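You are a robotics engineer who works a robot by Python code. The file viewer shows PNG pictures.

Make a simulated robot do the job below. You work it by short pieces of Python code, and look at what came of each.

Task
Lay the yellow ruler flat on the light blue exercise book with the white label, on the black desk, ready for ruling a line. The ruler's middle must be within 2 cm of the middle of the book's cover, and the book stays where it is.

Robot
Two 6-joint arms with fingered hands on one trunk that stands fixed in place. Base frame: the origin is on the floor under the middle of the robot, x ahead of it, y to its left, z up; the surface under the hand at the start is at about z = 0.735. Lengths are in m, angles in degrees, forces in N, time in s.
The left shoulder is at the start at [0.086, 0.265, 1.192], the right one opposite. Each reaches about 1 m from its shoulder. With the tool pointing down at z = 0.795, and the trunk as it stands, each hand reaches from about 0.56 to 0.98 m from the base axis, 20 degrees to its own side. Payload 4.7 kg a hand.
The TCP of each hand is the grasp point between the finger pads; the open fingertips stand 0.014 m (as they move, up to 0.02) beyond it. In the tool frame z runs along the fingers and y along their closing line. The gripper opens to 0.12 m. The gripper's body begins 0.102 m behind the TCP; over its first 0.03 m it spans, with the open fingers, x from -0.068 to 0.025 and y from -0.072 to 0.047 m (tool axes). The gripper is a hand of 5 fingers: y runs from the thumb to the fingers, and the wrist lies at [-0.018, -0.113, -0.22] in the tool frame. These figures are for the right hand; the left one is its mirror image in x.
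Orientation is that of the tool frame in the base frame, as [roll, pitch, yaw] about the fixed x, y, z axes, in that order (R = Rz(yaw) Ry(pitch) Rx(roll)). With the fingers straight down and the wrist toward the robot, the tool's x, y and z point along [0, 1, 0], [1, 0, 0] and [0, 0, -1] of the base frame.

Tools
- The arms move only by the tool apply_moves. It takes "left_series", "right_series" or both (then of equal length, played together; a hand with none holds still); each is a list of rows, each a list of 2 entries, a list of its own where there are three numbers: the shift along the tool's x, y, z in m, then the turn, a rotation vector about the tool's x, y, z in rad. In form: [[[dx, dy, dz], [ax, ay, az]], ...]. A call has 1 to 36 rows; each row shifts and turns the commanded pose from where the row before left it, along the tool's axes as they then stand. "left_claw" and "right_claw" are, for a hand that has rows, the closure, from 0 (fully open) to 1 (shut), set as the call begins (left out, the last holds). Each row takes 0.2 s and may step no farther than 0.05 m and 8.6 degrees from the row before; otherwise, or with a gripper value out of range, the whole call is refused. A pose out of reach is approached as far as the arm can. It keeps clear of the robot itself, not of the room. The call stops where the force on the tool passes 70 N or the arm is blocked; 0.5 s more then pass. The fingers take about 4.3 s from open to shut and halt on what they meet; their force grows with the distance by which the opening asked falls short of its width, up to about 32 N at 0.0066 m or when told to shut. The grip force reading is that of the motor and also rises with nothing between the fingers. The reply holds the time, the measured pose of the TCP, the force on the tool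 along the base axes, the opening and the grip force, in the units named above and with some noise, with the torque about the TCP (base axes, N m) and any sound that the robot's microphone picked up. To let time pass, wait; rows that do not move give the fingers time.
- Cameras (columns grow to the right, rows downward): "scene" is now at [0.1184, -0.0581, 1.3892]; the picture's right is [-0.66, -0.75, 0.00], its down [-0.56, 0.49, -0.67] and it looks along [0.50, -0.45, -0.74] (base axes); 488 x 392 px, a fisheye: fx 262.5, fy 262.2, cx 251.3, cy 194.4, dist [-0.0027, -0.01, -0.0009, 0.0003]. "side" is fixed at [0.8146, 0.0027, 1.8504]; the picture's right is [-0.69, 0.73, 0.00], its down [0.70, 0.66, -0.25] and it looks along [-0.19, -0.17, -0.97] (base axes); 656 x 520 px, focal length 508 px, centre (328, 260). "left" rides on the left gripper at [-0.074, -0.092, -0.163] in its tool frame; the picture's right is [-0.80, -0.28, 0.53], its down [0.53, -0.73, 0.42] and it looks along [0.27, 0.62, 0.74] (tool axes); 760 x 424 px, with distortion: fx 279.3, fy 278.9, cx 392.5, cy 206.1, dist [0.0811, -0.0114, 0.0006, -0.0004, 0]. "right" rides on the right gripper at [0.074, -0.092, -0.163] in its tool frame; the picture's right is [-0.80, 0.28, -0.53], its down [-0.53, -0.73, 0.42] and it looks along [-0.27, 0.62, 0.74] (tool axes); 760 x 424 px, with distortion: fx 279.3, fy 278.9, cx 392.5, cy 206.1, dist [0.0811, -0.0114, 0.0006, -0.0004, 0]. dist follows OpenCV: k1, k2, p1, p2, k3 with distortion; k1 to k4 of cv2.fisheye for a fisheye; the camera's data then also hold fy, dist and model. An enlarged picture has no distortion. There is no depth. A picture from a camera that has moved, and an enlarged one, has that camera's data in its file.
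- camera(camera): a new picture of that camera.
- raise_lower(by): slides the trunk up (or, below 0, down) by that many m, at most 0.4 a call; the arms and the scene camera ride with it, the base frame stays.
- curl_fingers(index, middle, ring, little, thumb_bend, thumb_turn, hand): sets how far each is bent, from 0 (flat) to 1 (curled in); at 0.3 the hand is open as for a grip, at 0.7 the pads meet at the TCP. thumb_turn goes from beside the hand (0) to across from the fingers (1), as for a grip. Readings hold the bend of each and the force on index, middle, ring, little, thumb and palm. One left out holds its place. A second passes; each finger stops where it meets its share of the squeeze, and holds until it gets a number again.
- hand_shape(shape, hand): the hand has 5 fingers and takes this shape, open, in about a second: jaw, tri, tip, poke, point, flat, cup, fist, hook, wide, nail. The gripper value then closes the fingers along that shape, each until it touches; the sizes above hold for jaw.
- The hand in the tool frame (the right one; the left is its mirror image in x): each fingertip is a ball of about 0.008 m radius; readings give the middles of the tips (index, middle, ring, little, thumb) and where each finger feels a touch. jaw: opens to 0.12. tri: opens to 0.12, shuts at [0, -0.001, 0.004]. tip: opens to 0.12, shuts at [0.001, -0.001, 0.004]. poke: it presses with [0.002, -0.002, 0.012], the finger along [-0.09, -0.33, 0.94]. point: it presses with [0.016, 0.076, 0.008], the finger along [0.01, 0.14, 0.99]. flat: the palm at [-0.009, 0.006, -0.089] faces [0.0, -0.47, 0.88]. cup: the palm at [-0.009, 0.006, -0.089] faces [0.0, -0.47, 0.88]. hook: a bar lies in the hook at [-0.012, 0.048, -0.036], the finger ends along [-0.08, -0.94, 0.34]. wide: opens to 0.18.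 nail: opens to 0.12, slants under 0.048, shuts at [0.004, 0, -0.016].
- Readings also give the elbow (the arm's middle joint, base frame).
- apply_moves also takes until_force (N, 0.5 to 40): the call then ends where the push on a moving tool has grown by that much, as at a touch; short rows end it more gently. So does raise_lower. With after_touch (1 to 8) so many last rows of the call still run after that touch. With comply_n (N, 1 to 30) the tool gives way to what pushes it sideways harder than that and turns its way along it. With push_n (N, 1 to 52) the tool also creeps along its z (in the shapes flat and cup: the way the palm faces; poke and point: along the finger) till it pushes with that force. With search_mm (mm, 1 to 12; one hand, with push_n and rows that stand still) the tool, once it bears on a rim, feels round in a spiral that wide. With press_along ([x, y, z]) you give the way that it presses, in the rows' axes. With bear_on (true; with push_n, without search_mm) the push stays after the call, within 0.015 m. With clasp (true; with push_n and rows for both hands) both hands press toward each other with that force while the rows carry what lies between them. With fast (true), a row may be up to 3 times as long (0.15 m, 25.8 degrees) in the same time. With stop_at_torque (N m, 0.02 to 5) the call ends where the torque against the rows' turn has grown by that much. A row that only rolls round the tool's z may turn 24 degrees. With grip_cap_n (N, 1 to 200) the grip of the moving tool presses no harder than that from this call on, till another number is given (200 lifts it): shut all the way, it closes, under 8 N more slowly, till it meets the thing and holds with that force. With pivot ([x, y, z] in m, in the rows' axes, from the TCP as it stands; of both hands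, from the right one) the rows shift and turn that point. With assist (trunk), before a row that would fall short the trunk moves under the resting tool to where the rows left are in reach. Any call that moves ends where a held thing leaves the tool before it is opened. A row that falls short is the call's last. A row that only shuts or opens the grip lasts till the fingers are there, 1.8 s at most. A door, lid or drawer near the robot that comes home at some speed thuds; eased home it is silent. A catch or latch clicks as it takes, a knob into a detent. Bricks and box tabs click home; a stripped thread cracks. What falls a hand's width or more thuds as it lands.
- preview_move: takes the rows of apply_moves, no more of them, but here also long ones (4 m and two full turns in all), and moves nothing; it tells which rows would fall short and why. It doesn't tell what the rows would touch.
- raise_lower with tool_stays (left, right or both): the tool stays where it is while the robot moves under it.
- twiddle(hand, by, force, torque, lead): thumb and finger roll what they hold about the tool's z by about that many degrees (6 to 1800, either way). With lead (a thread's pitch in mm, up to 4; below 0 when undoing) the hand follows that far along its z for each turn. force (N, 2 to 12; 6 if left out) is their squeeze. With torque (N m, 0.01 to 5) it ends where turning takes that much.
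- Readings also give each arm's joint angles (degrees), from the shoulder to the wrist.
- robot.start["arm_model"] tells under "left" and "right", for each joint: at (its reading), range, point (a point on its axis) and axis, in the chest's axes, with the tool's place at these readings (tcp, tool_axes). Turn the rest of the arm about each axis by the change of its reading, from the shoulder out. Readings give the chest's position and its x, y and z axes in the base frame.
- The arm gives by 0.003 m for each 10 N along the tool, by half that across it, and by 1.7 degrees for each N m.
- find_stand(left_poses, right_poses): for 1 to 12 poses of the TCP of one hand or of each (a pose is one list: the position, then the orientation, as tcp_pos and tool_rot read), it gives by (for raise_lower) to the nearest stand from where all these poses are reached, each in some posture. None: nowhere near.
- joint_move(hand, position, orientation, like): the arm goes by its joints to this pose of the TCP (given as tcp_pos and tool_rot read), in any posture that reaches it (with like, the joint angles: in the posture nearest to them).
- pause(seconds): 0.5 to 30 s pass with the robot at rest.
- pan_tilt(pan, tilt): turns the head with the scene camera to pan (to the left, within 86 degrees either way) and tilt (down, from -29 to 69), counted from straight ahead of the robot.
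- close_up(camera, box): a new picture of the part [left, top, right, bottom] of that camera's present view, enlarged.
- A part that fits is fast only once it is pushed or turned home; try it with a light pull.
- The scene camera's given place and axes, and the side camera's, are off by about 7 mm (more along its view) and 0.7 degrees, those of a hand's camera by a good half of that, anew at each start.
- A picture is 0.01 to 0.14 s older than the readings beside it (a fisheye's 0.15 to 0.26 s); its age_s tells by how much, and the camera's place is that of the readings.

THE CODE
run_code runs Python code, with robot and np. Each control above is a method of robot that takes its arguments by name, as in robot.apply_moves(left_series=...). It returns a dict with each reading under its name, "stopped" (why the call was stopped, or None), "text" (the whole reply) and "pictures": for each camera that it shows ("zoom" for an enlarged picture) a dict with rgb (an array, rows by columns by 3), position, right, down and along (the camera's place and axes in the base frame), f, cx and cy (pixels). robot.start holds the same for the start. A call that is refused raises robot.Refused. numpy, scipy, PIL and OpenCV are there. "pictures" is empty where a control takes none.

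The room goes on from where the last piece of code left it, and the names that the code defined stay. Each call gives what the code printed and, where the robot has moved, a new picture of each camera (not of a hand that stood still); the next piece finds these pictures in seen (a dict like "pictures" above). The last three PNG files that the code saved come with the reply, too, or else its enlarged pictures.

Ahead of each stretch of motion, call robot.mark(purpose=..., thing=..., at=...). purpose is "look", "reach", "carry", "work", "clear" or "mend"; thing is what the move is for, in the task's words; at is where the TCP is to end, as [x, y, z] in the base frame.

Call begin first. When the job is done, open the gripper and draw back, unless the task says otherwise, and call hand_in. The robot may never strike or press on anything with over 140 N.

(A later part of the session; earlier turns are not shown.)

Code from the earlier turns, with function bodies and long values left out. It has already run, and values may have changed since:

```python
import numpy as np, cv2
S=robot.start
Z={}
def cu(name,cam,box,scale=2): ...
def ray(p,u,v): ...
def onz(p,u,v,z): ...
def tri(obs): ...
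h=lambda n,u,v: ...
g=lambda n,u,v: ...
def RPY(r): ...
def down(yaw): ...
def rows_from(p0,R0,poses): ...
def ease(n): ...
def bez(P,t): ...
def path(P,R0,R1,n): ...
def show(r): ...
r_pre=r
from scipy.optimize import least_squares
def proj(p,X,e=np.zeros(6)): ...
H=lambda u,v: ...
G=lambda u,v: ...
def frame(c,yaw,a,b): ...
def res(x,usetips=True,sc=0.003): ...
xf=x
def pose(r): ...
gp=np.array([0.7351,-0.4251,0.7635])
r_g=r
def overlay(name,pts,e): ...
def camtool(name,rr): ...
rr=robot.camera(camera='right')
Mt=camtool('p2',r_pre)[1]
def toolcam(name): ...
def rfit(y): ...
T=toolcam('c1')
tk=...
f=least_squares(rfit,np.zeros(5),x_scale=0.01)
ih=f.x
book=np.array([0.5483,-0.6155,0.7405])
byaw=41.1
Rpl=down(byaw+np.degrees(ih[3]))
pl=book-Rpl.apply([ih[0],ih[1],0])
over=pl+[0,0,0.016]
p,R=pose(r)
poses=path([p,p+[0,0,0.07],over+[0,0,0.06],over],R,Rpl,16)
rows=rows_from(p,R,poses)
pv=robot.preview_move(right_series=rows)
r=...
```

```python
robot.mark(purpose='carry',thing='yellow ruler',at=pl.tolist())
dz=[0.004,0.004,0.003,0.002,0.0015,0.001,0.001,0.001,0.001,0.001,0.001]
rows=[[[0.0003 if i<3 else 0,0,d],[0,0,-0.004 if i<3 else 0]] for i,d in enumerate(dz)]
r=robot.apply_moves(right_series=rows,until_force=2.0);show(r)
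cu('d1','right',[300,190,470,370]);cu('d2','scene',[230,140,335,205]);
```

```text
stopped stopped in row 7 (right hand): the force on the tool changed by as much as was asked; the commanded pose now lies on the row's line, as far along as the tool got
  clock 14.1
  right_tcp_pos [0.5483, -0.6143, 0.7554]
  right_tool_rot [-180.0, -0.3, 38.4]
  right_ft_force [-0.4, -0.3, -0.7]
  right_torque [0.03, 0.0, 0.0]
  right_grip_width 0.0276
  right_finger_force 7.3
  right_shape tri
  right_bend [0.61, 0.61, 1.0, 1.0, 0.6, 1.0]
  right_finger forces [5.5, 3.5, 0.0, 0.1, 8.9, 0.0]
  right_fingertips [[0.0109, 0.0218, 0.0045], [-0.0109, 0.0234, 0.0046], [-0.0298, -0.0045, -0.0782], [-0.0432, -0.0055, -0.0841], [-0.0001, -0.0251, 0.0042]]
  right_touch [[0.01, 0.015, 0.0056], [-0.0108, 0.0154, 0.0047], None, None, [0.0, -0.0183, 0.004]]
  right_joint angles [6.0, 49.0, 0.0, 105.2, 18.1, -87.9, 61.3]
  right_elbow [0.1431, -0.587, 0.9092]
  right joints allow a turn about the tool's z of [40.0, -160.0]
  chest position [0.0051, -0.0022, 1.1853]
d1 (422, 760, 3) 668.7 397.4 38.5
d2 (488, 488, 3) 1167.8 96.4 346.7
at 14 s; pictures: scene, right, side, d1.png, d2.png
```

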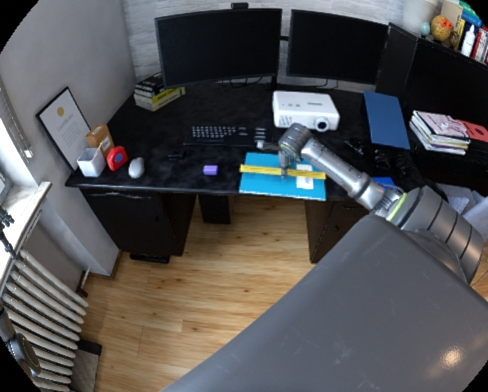

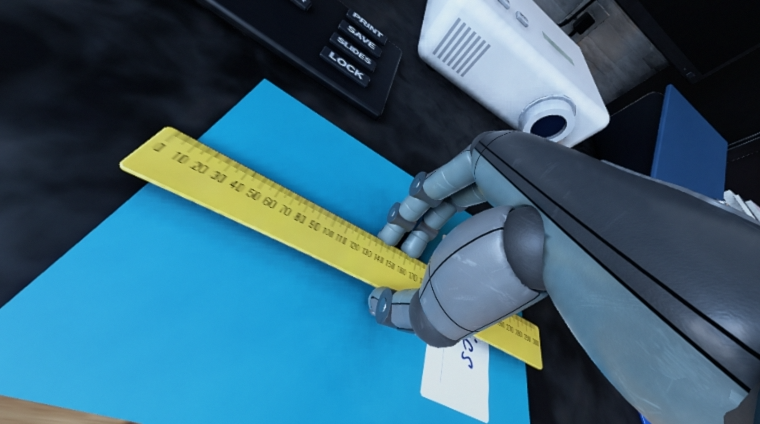

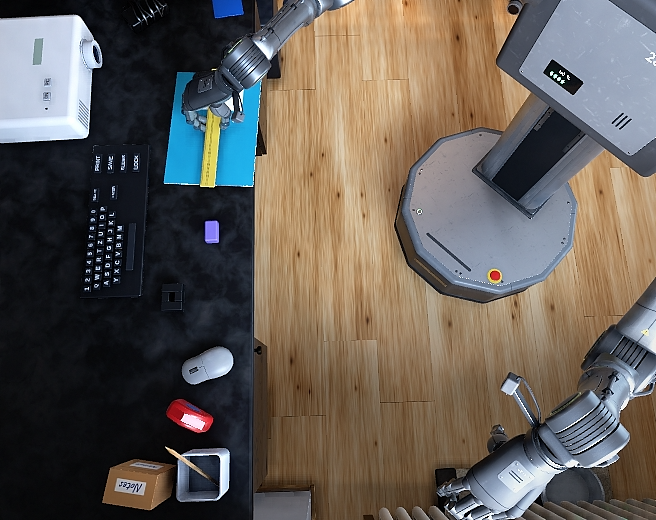

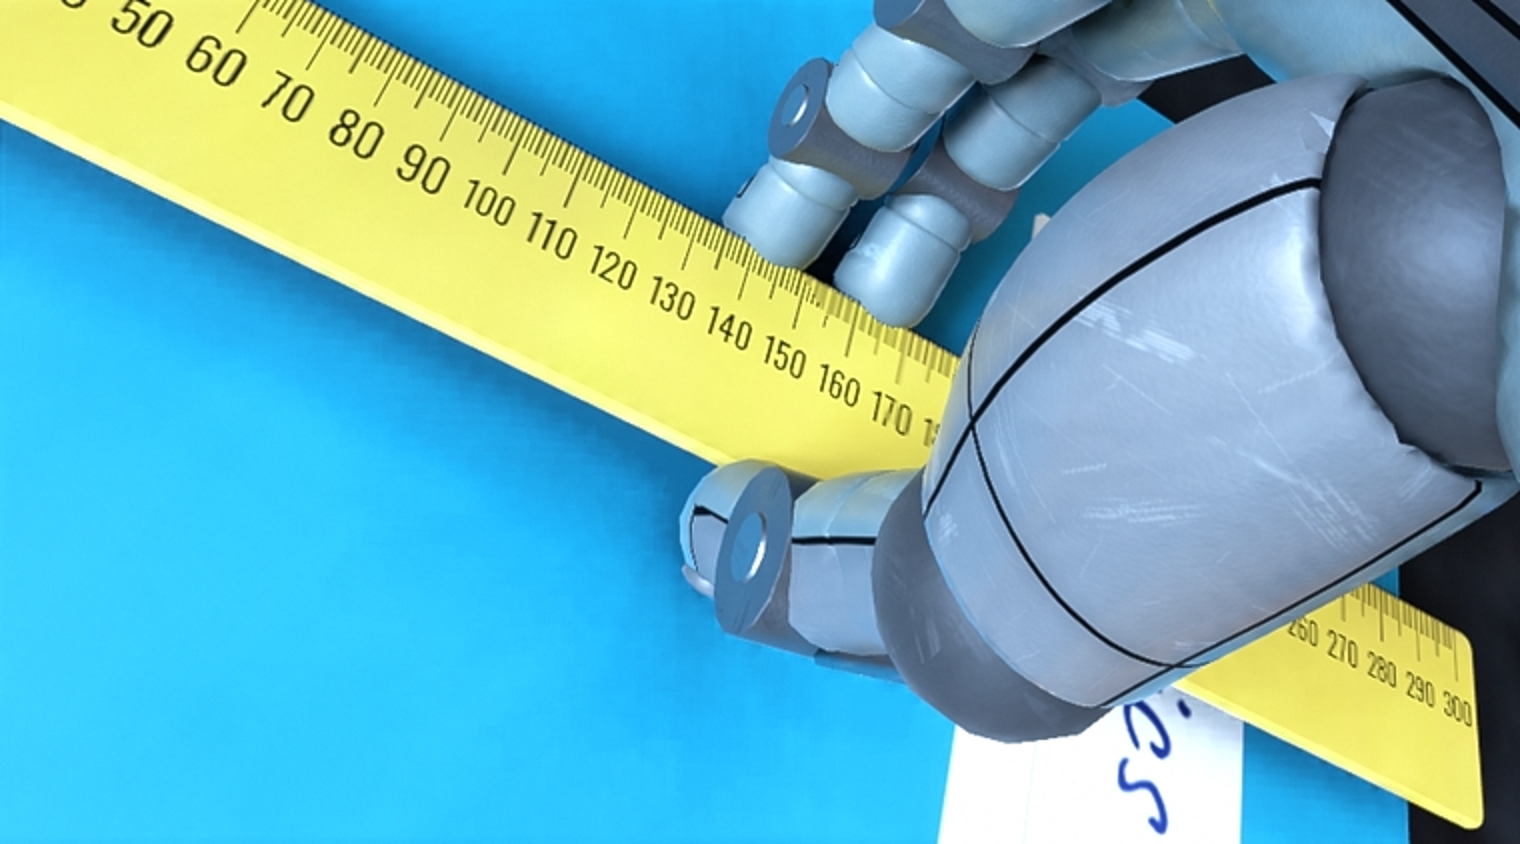

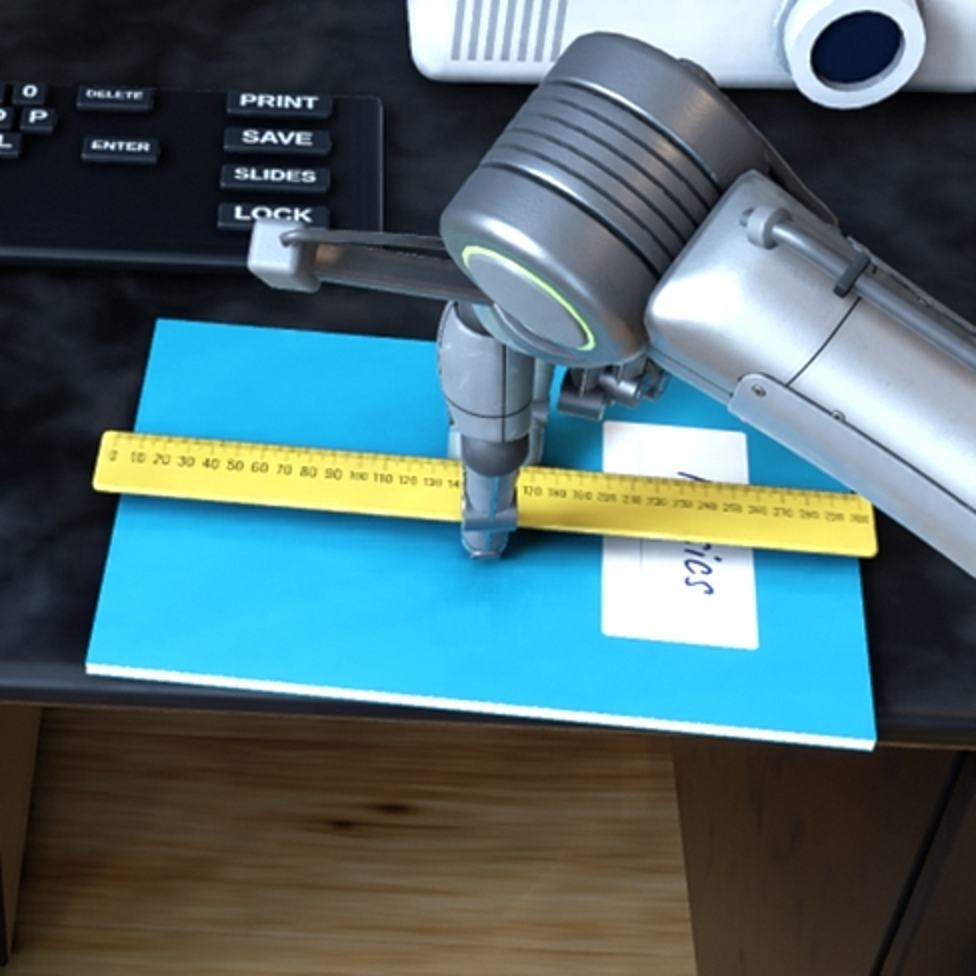

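```python
p,R=pose(r)
up=p+np.array([-0.025,0.028,0.17])
robot.mark(purpose='clear',thing='yellow ruler',at=up.tolist())
r=robot.apply_moves(right_series=[[[0,0,0],[0,0,0]]],right_claw=0.58);show(r)
if max(r['right_finger forces'])<1.5 and r['right_grip_width']>0.042:
    p,R=pose(r)
    r=robot.apply_moves(right_series=rows_from(p,R,path([p,p+[0,0,0.10],up],R,R,9)),right_claw=0.0);show(r)
cu('e1','scene',[230,140,335,205]);cu('e2','side',[155,60,275,200]);cu('e3','right',[180,150,520,424]);
```

```text
stopped None
  clock 15.9
  right_tcp_pos [0.5483, -0.6137, 0.7557]
  right_tool_rot [179.9, -0.3, 38.5]
  right_ft_force [-0.7, 0.3, 0.1]
  right_mean force [0.13, -0.17, 0.38]
  right_torque [-0.01, 0.02, -0.01]
  right_grip_width 0.0517
  right_finger_force 0.1
  right_shape tri
  right_bend [0.53, 0.53, 0.96, 0.97, 0.53, 1.0]
  right_finger forces [0.1, 0.0, 0.1, 0.1, 0.1, 0.1]
  right_fingertips [[0.0111, 0.0336, 0.0052], [-0.0112, 0.0348, 0.0051], [-0.0289, -0.0086, -0.0674], [-0.0434, -0.0103, -0.074], [-0.0002, -0.0353, 0.0034]]
  right_joint angles [5.9, 48.9, 0.0, 105.3, 18.0, -87.9, 61.3]
  right_elbow [0.1427, -0.588, 0.9107]
  right joints allow a turn about the tool's z of [40.0, -160.0]
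  chest position [0.005, -0.0021, 1.1853]
stopped None
  clock 18.3
  right_tcp_pos [0.5232, -0.5874, 0.924]
  right_tool_rot [180.0, -0.2, 38.4]
  right_ft_force [-0.1, -0.4, 0.2]
  right_torque [0.04, 0.01, 0.01]
  right_grip_width 0.1188
  right_finger_force 0.0
  right_shape tri
  right_bend [0.3, 0.3, 0.95, 0.96, 0.31, 0.97]
  right_finger forces [0.0, 0.0, 0.0, 0.0, 0.1, 0.1]
  right_fingertips [[0.011, 0.0678, 0.0038], [-0.0115, 0.068, 0.0053], [-0.0294, -0.0088, -0.0659], [-0.043, -0.0095, -0.0726], [0.0003, -0.0692, 0.0026]]
  right_joint angles [12.0, 67.6, 0.0, 121.3, 38.4, -104.1, 74.3]
  right_elbow [0.1625, -0.657, 1.0363]
  right joints allow a turn about the tool's z of [10.0, -150.0]
  chest position [0.005, -0.0023, 1.1853]
e1 (488, 488, 3) 1167.8 96.4 346.7
e2 (520, 656, 3) 1887.3 747.7 742.9
e3 (422, 760, 3) 444.7 442.4 88.9
at 18 s; pictures: scene, right, side, e1.png, e2.png, e3.png
```

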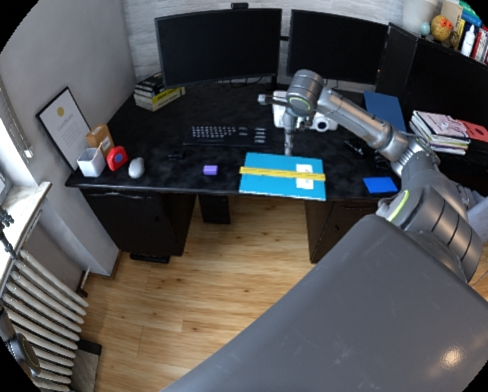

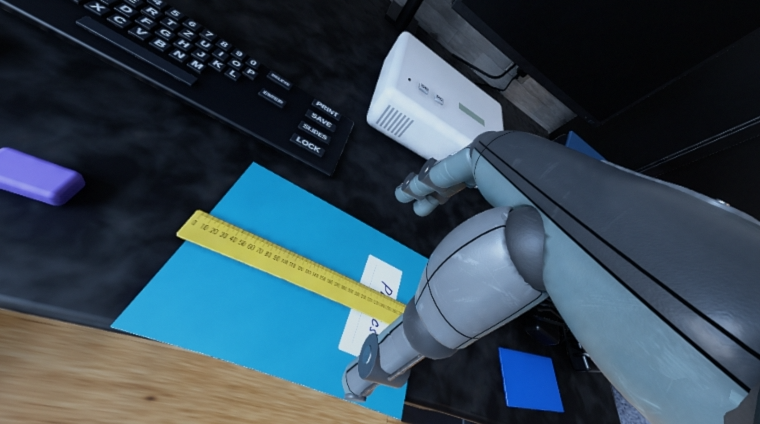

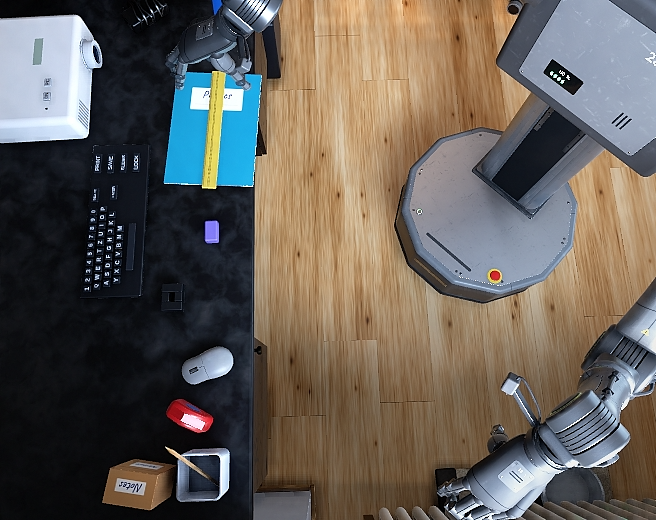

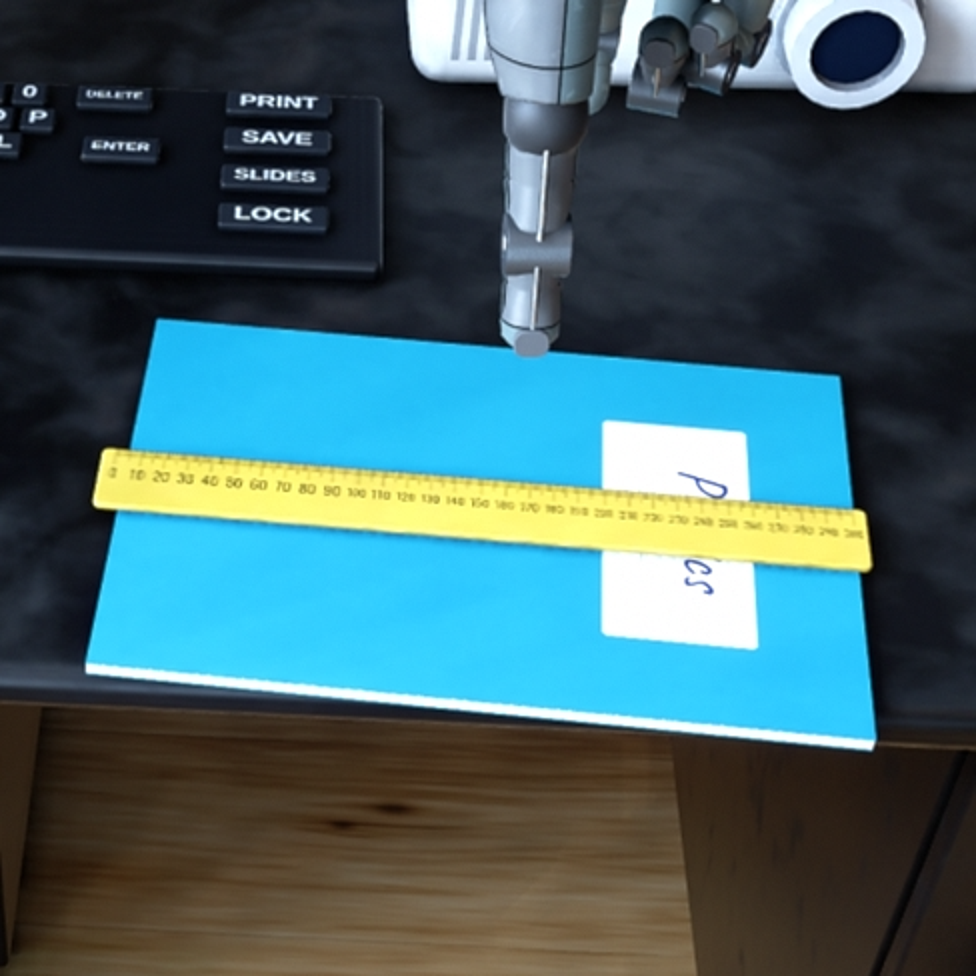

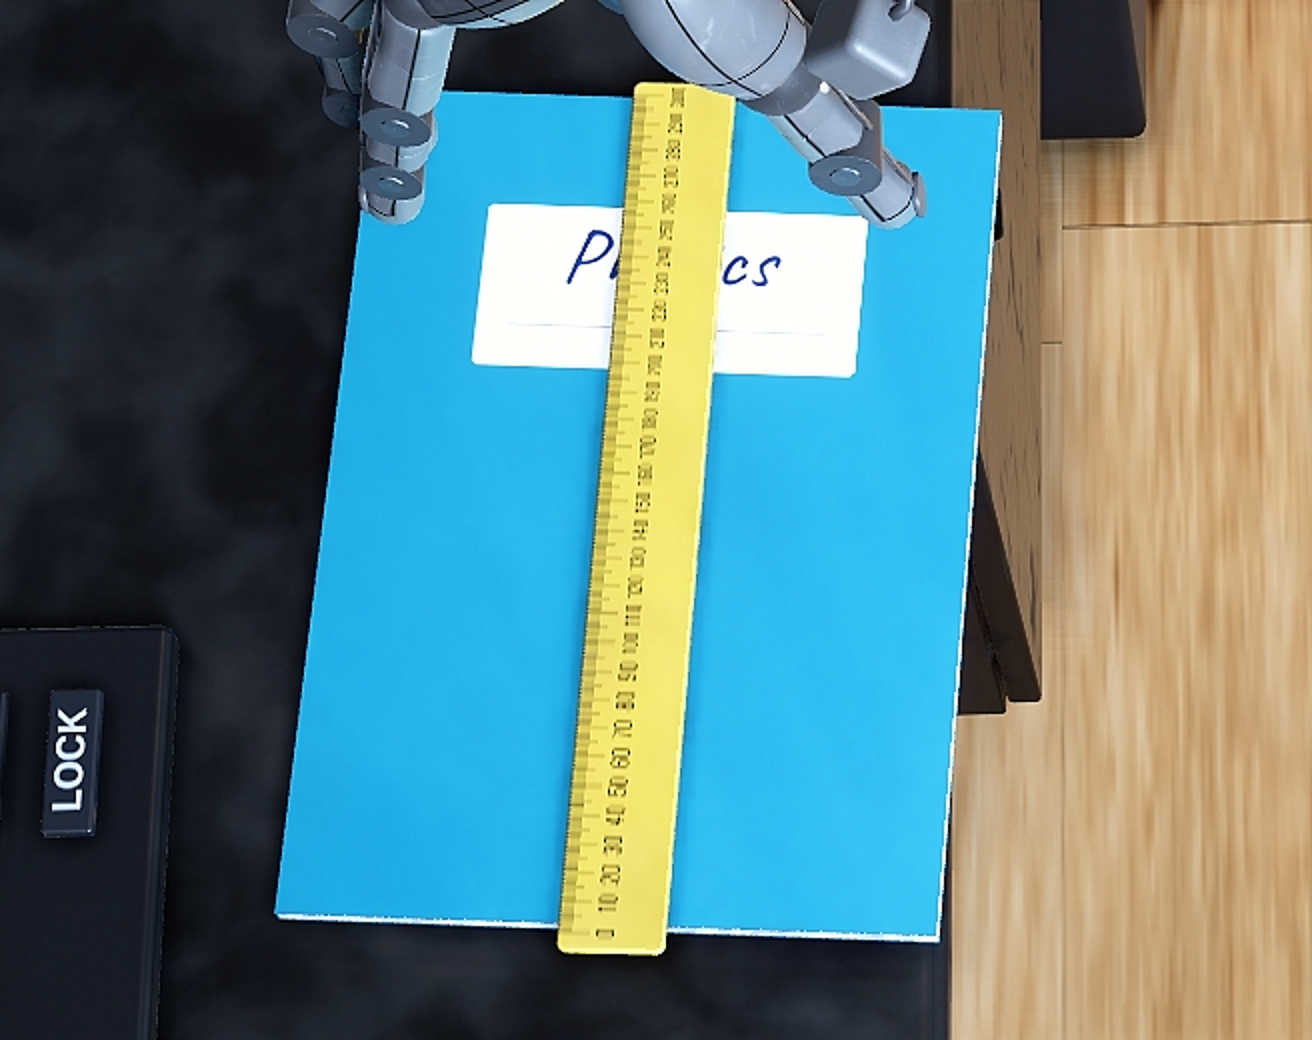

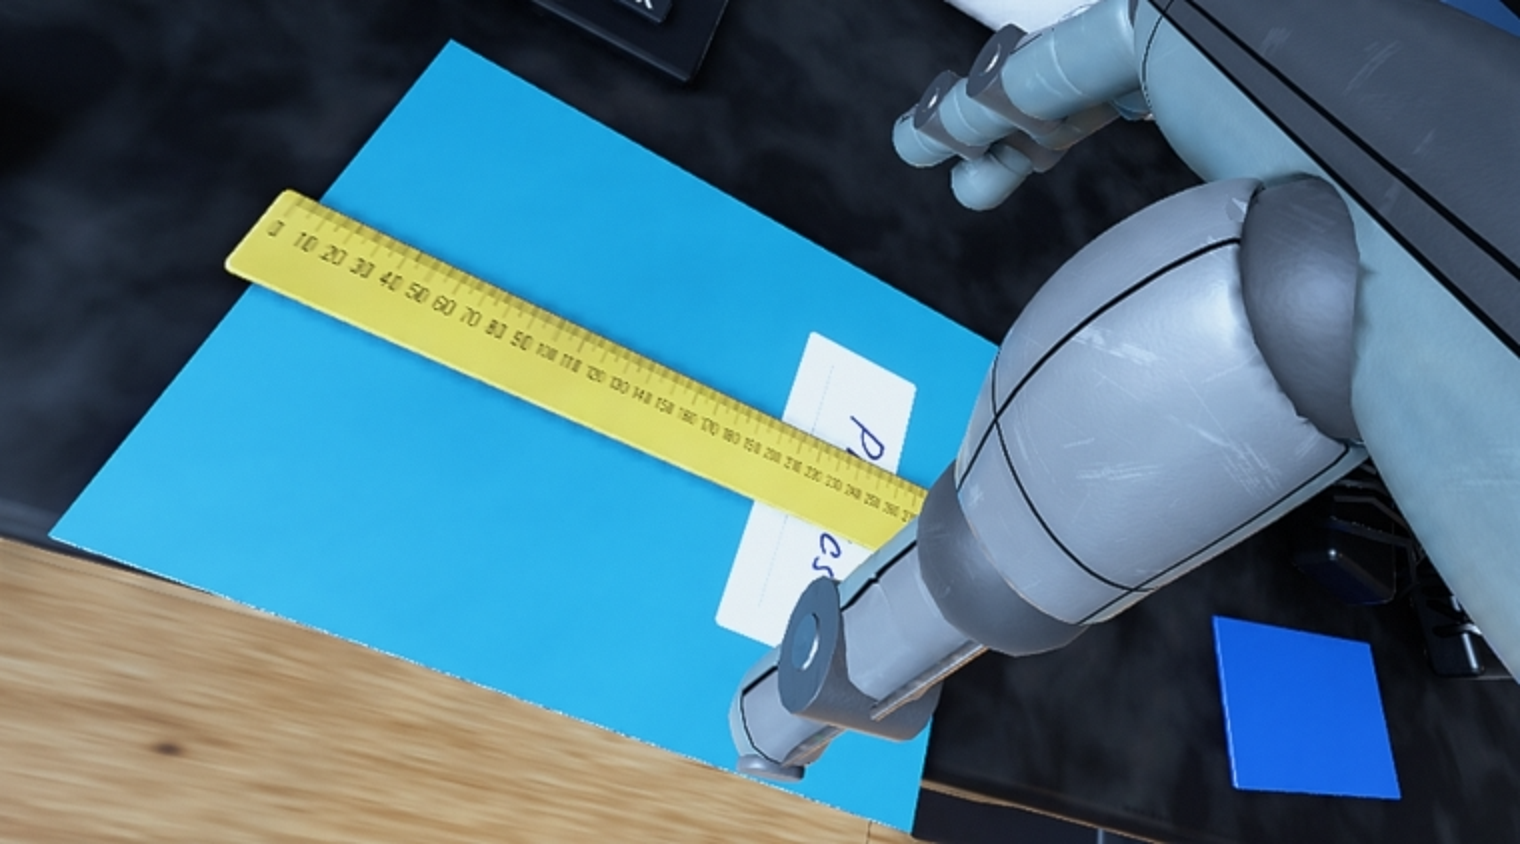

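```python
def mid(n,uv,z): return np.mean([onz(Z[n],*H(*q),z) for q in uv],0)
for n,b,ru in(('e1',[(156,319),(840,376),(875,740),(86,662)],[(102,448),(867,509),(873,568),(92,505)]),('e2',[(376,88),(1000,111),(938,936),(276,912)],[(634,82),(737,86),(665,953),(556,949)])):
    print(n,np.linalg.norm((mid(n,ru,0.744)-mid(n,b,0.741))[:2]))
```

```text
e1 0.0029815739075692883
e2 0.003461239470834128
at 18 s; pictures: none, as the robot has not moved
```

Request:
hand_in()

```text
Handed in.
```

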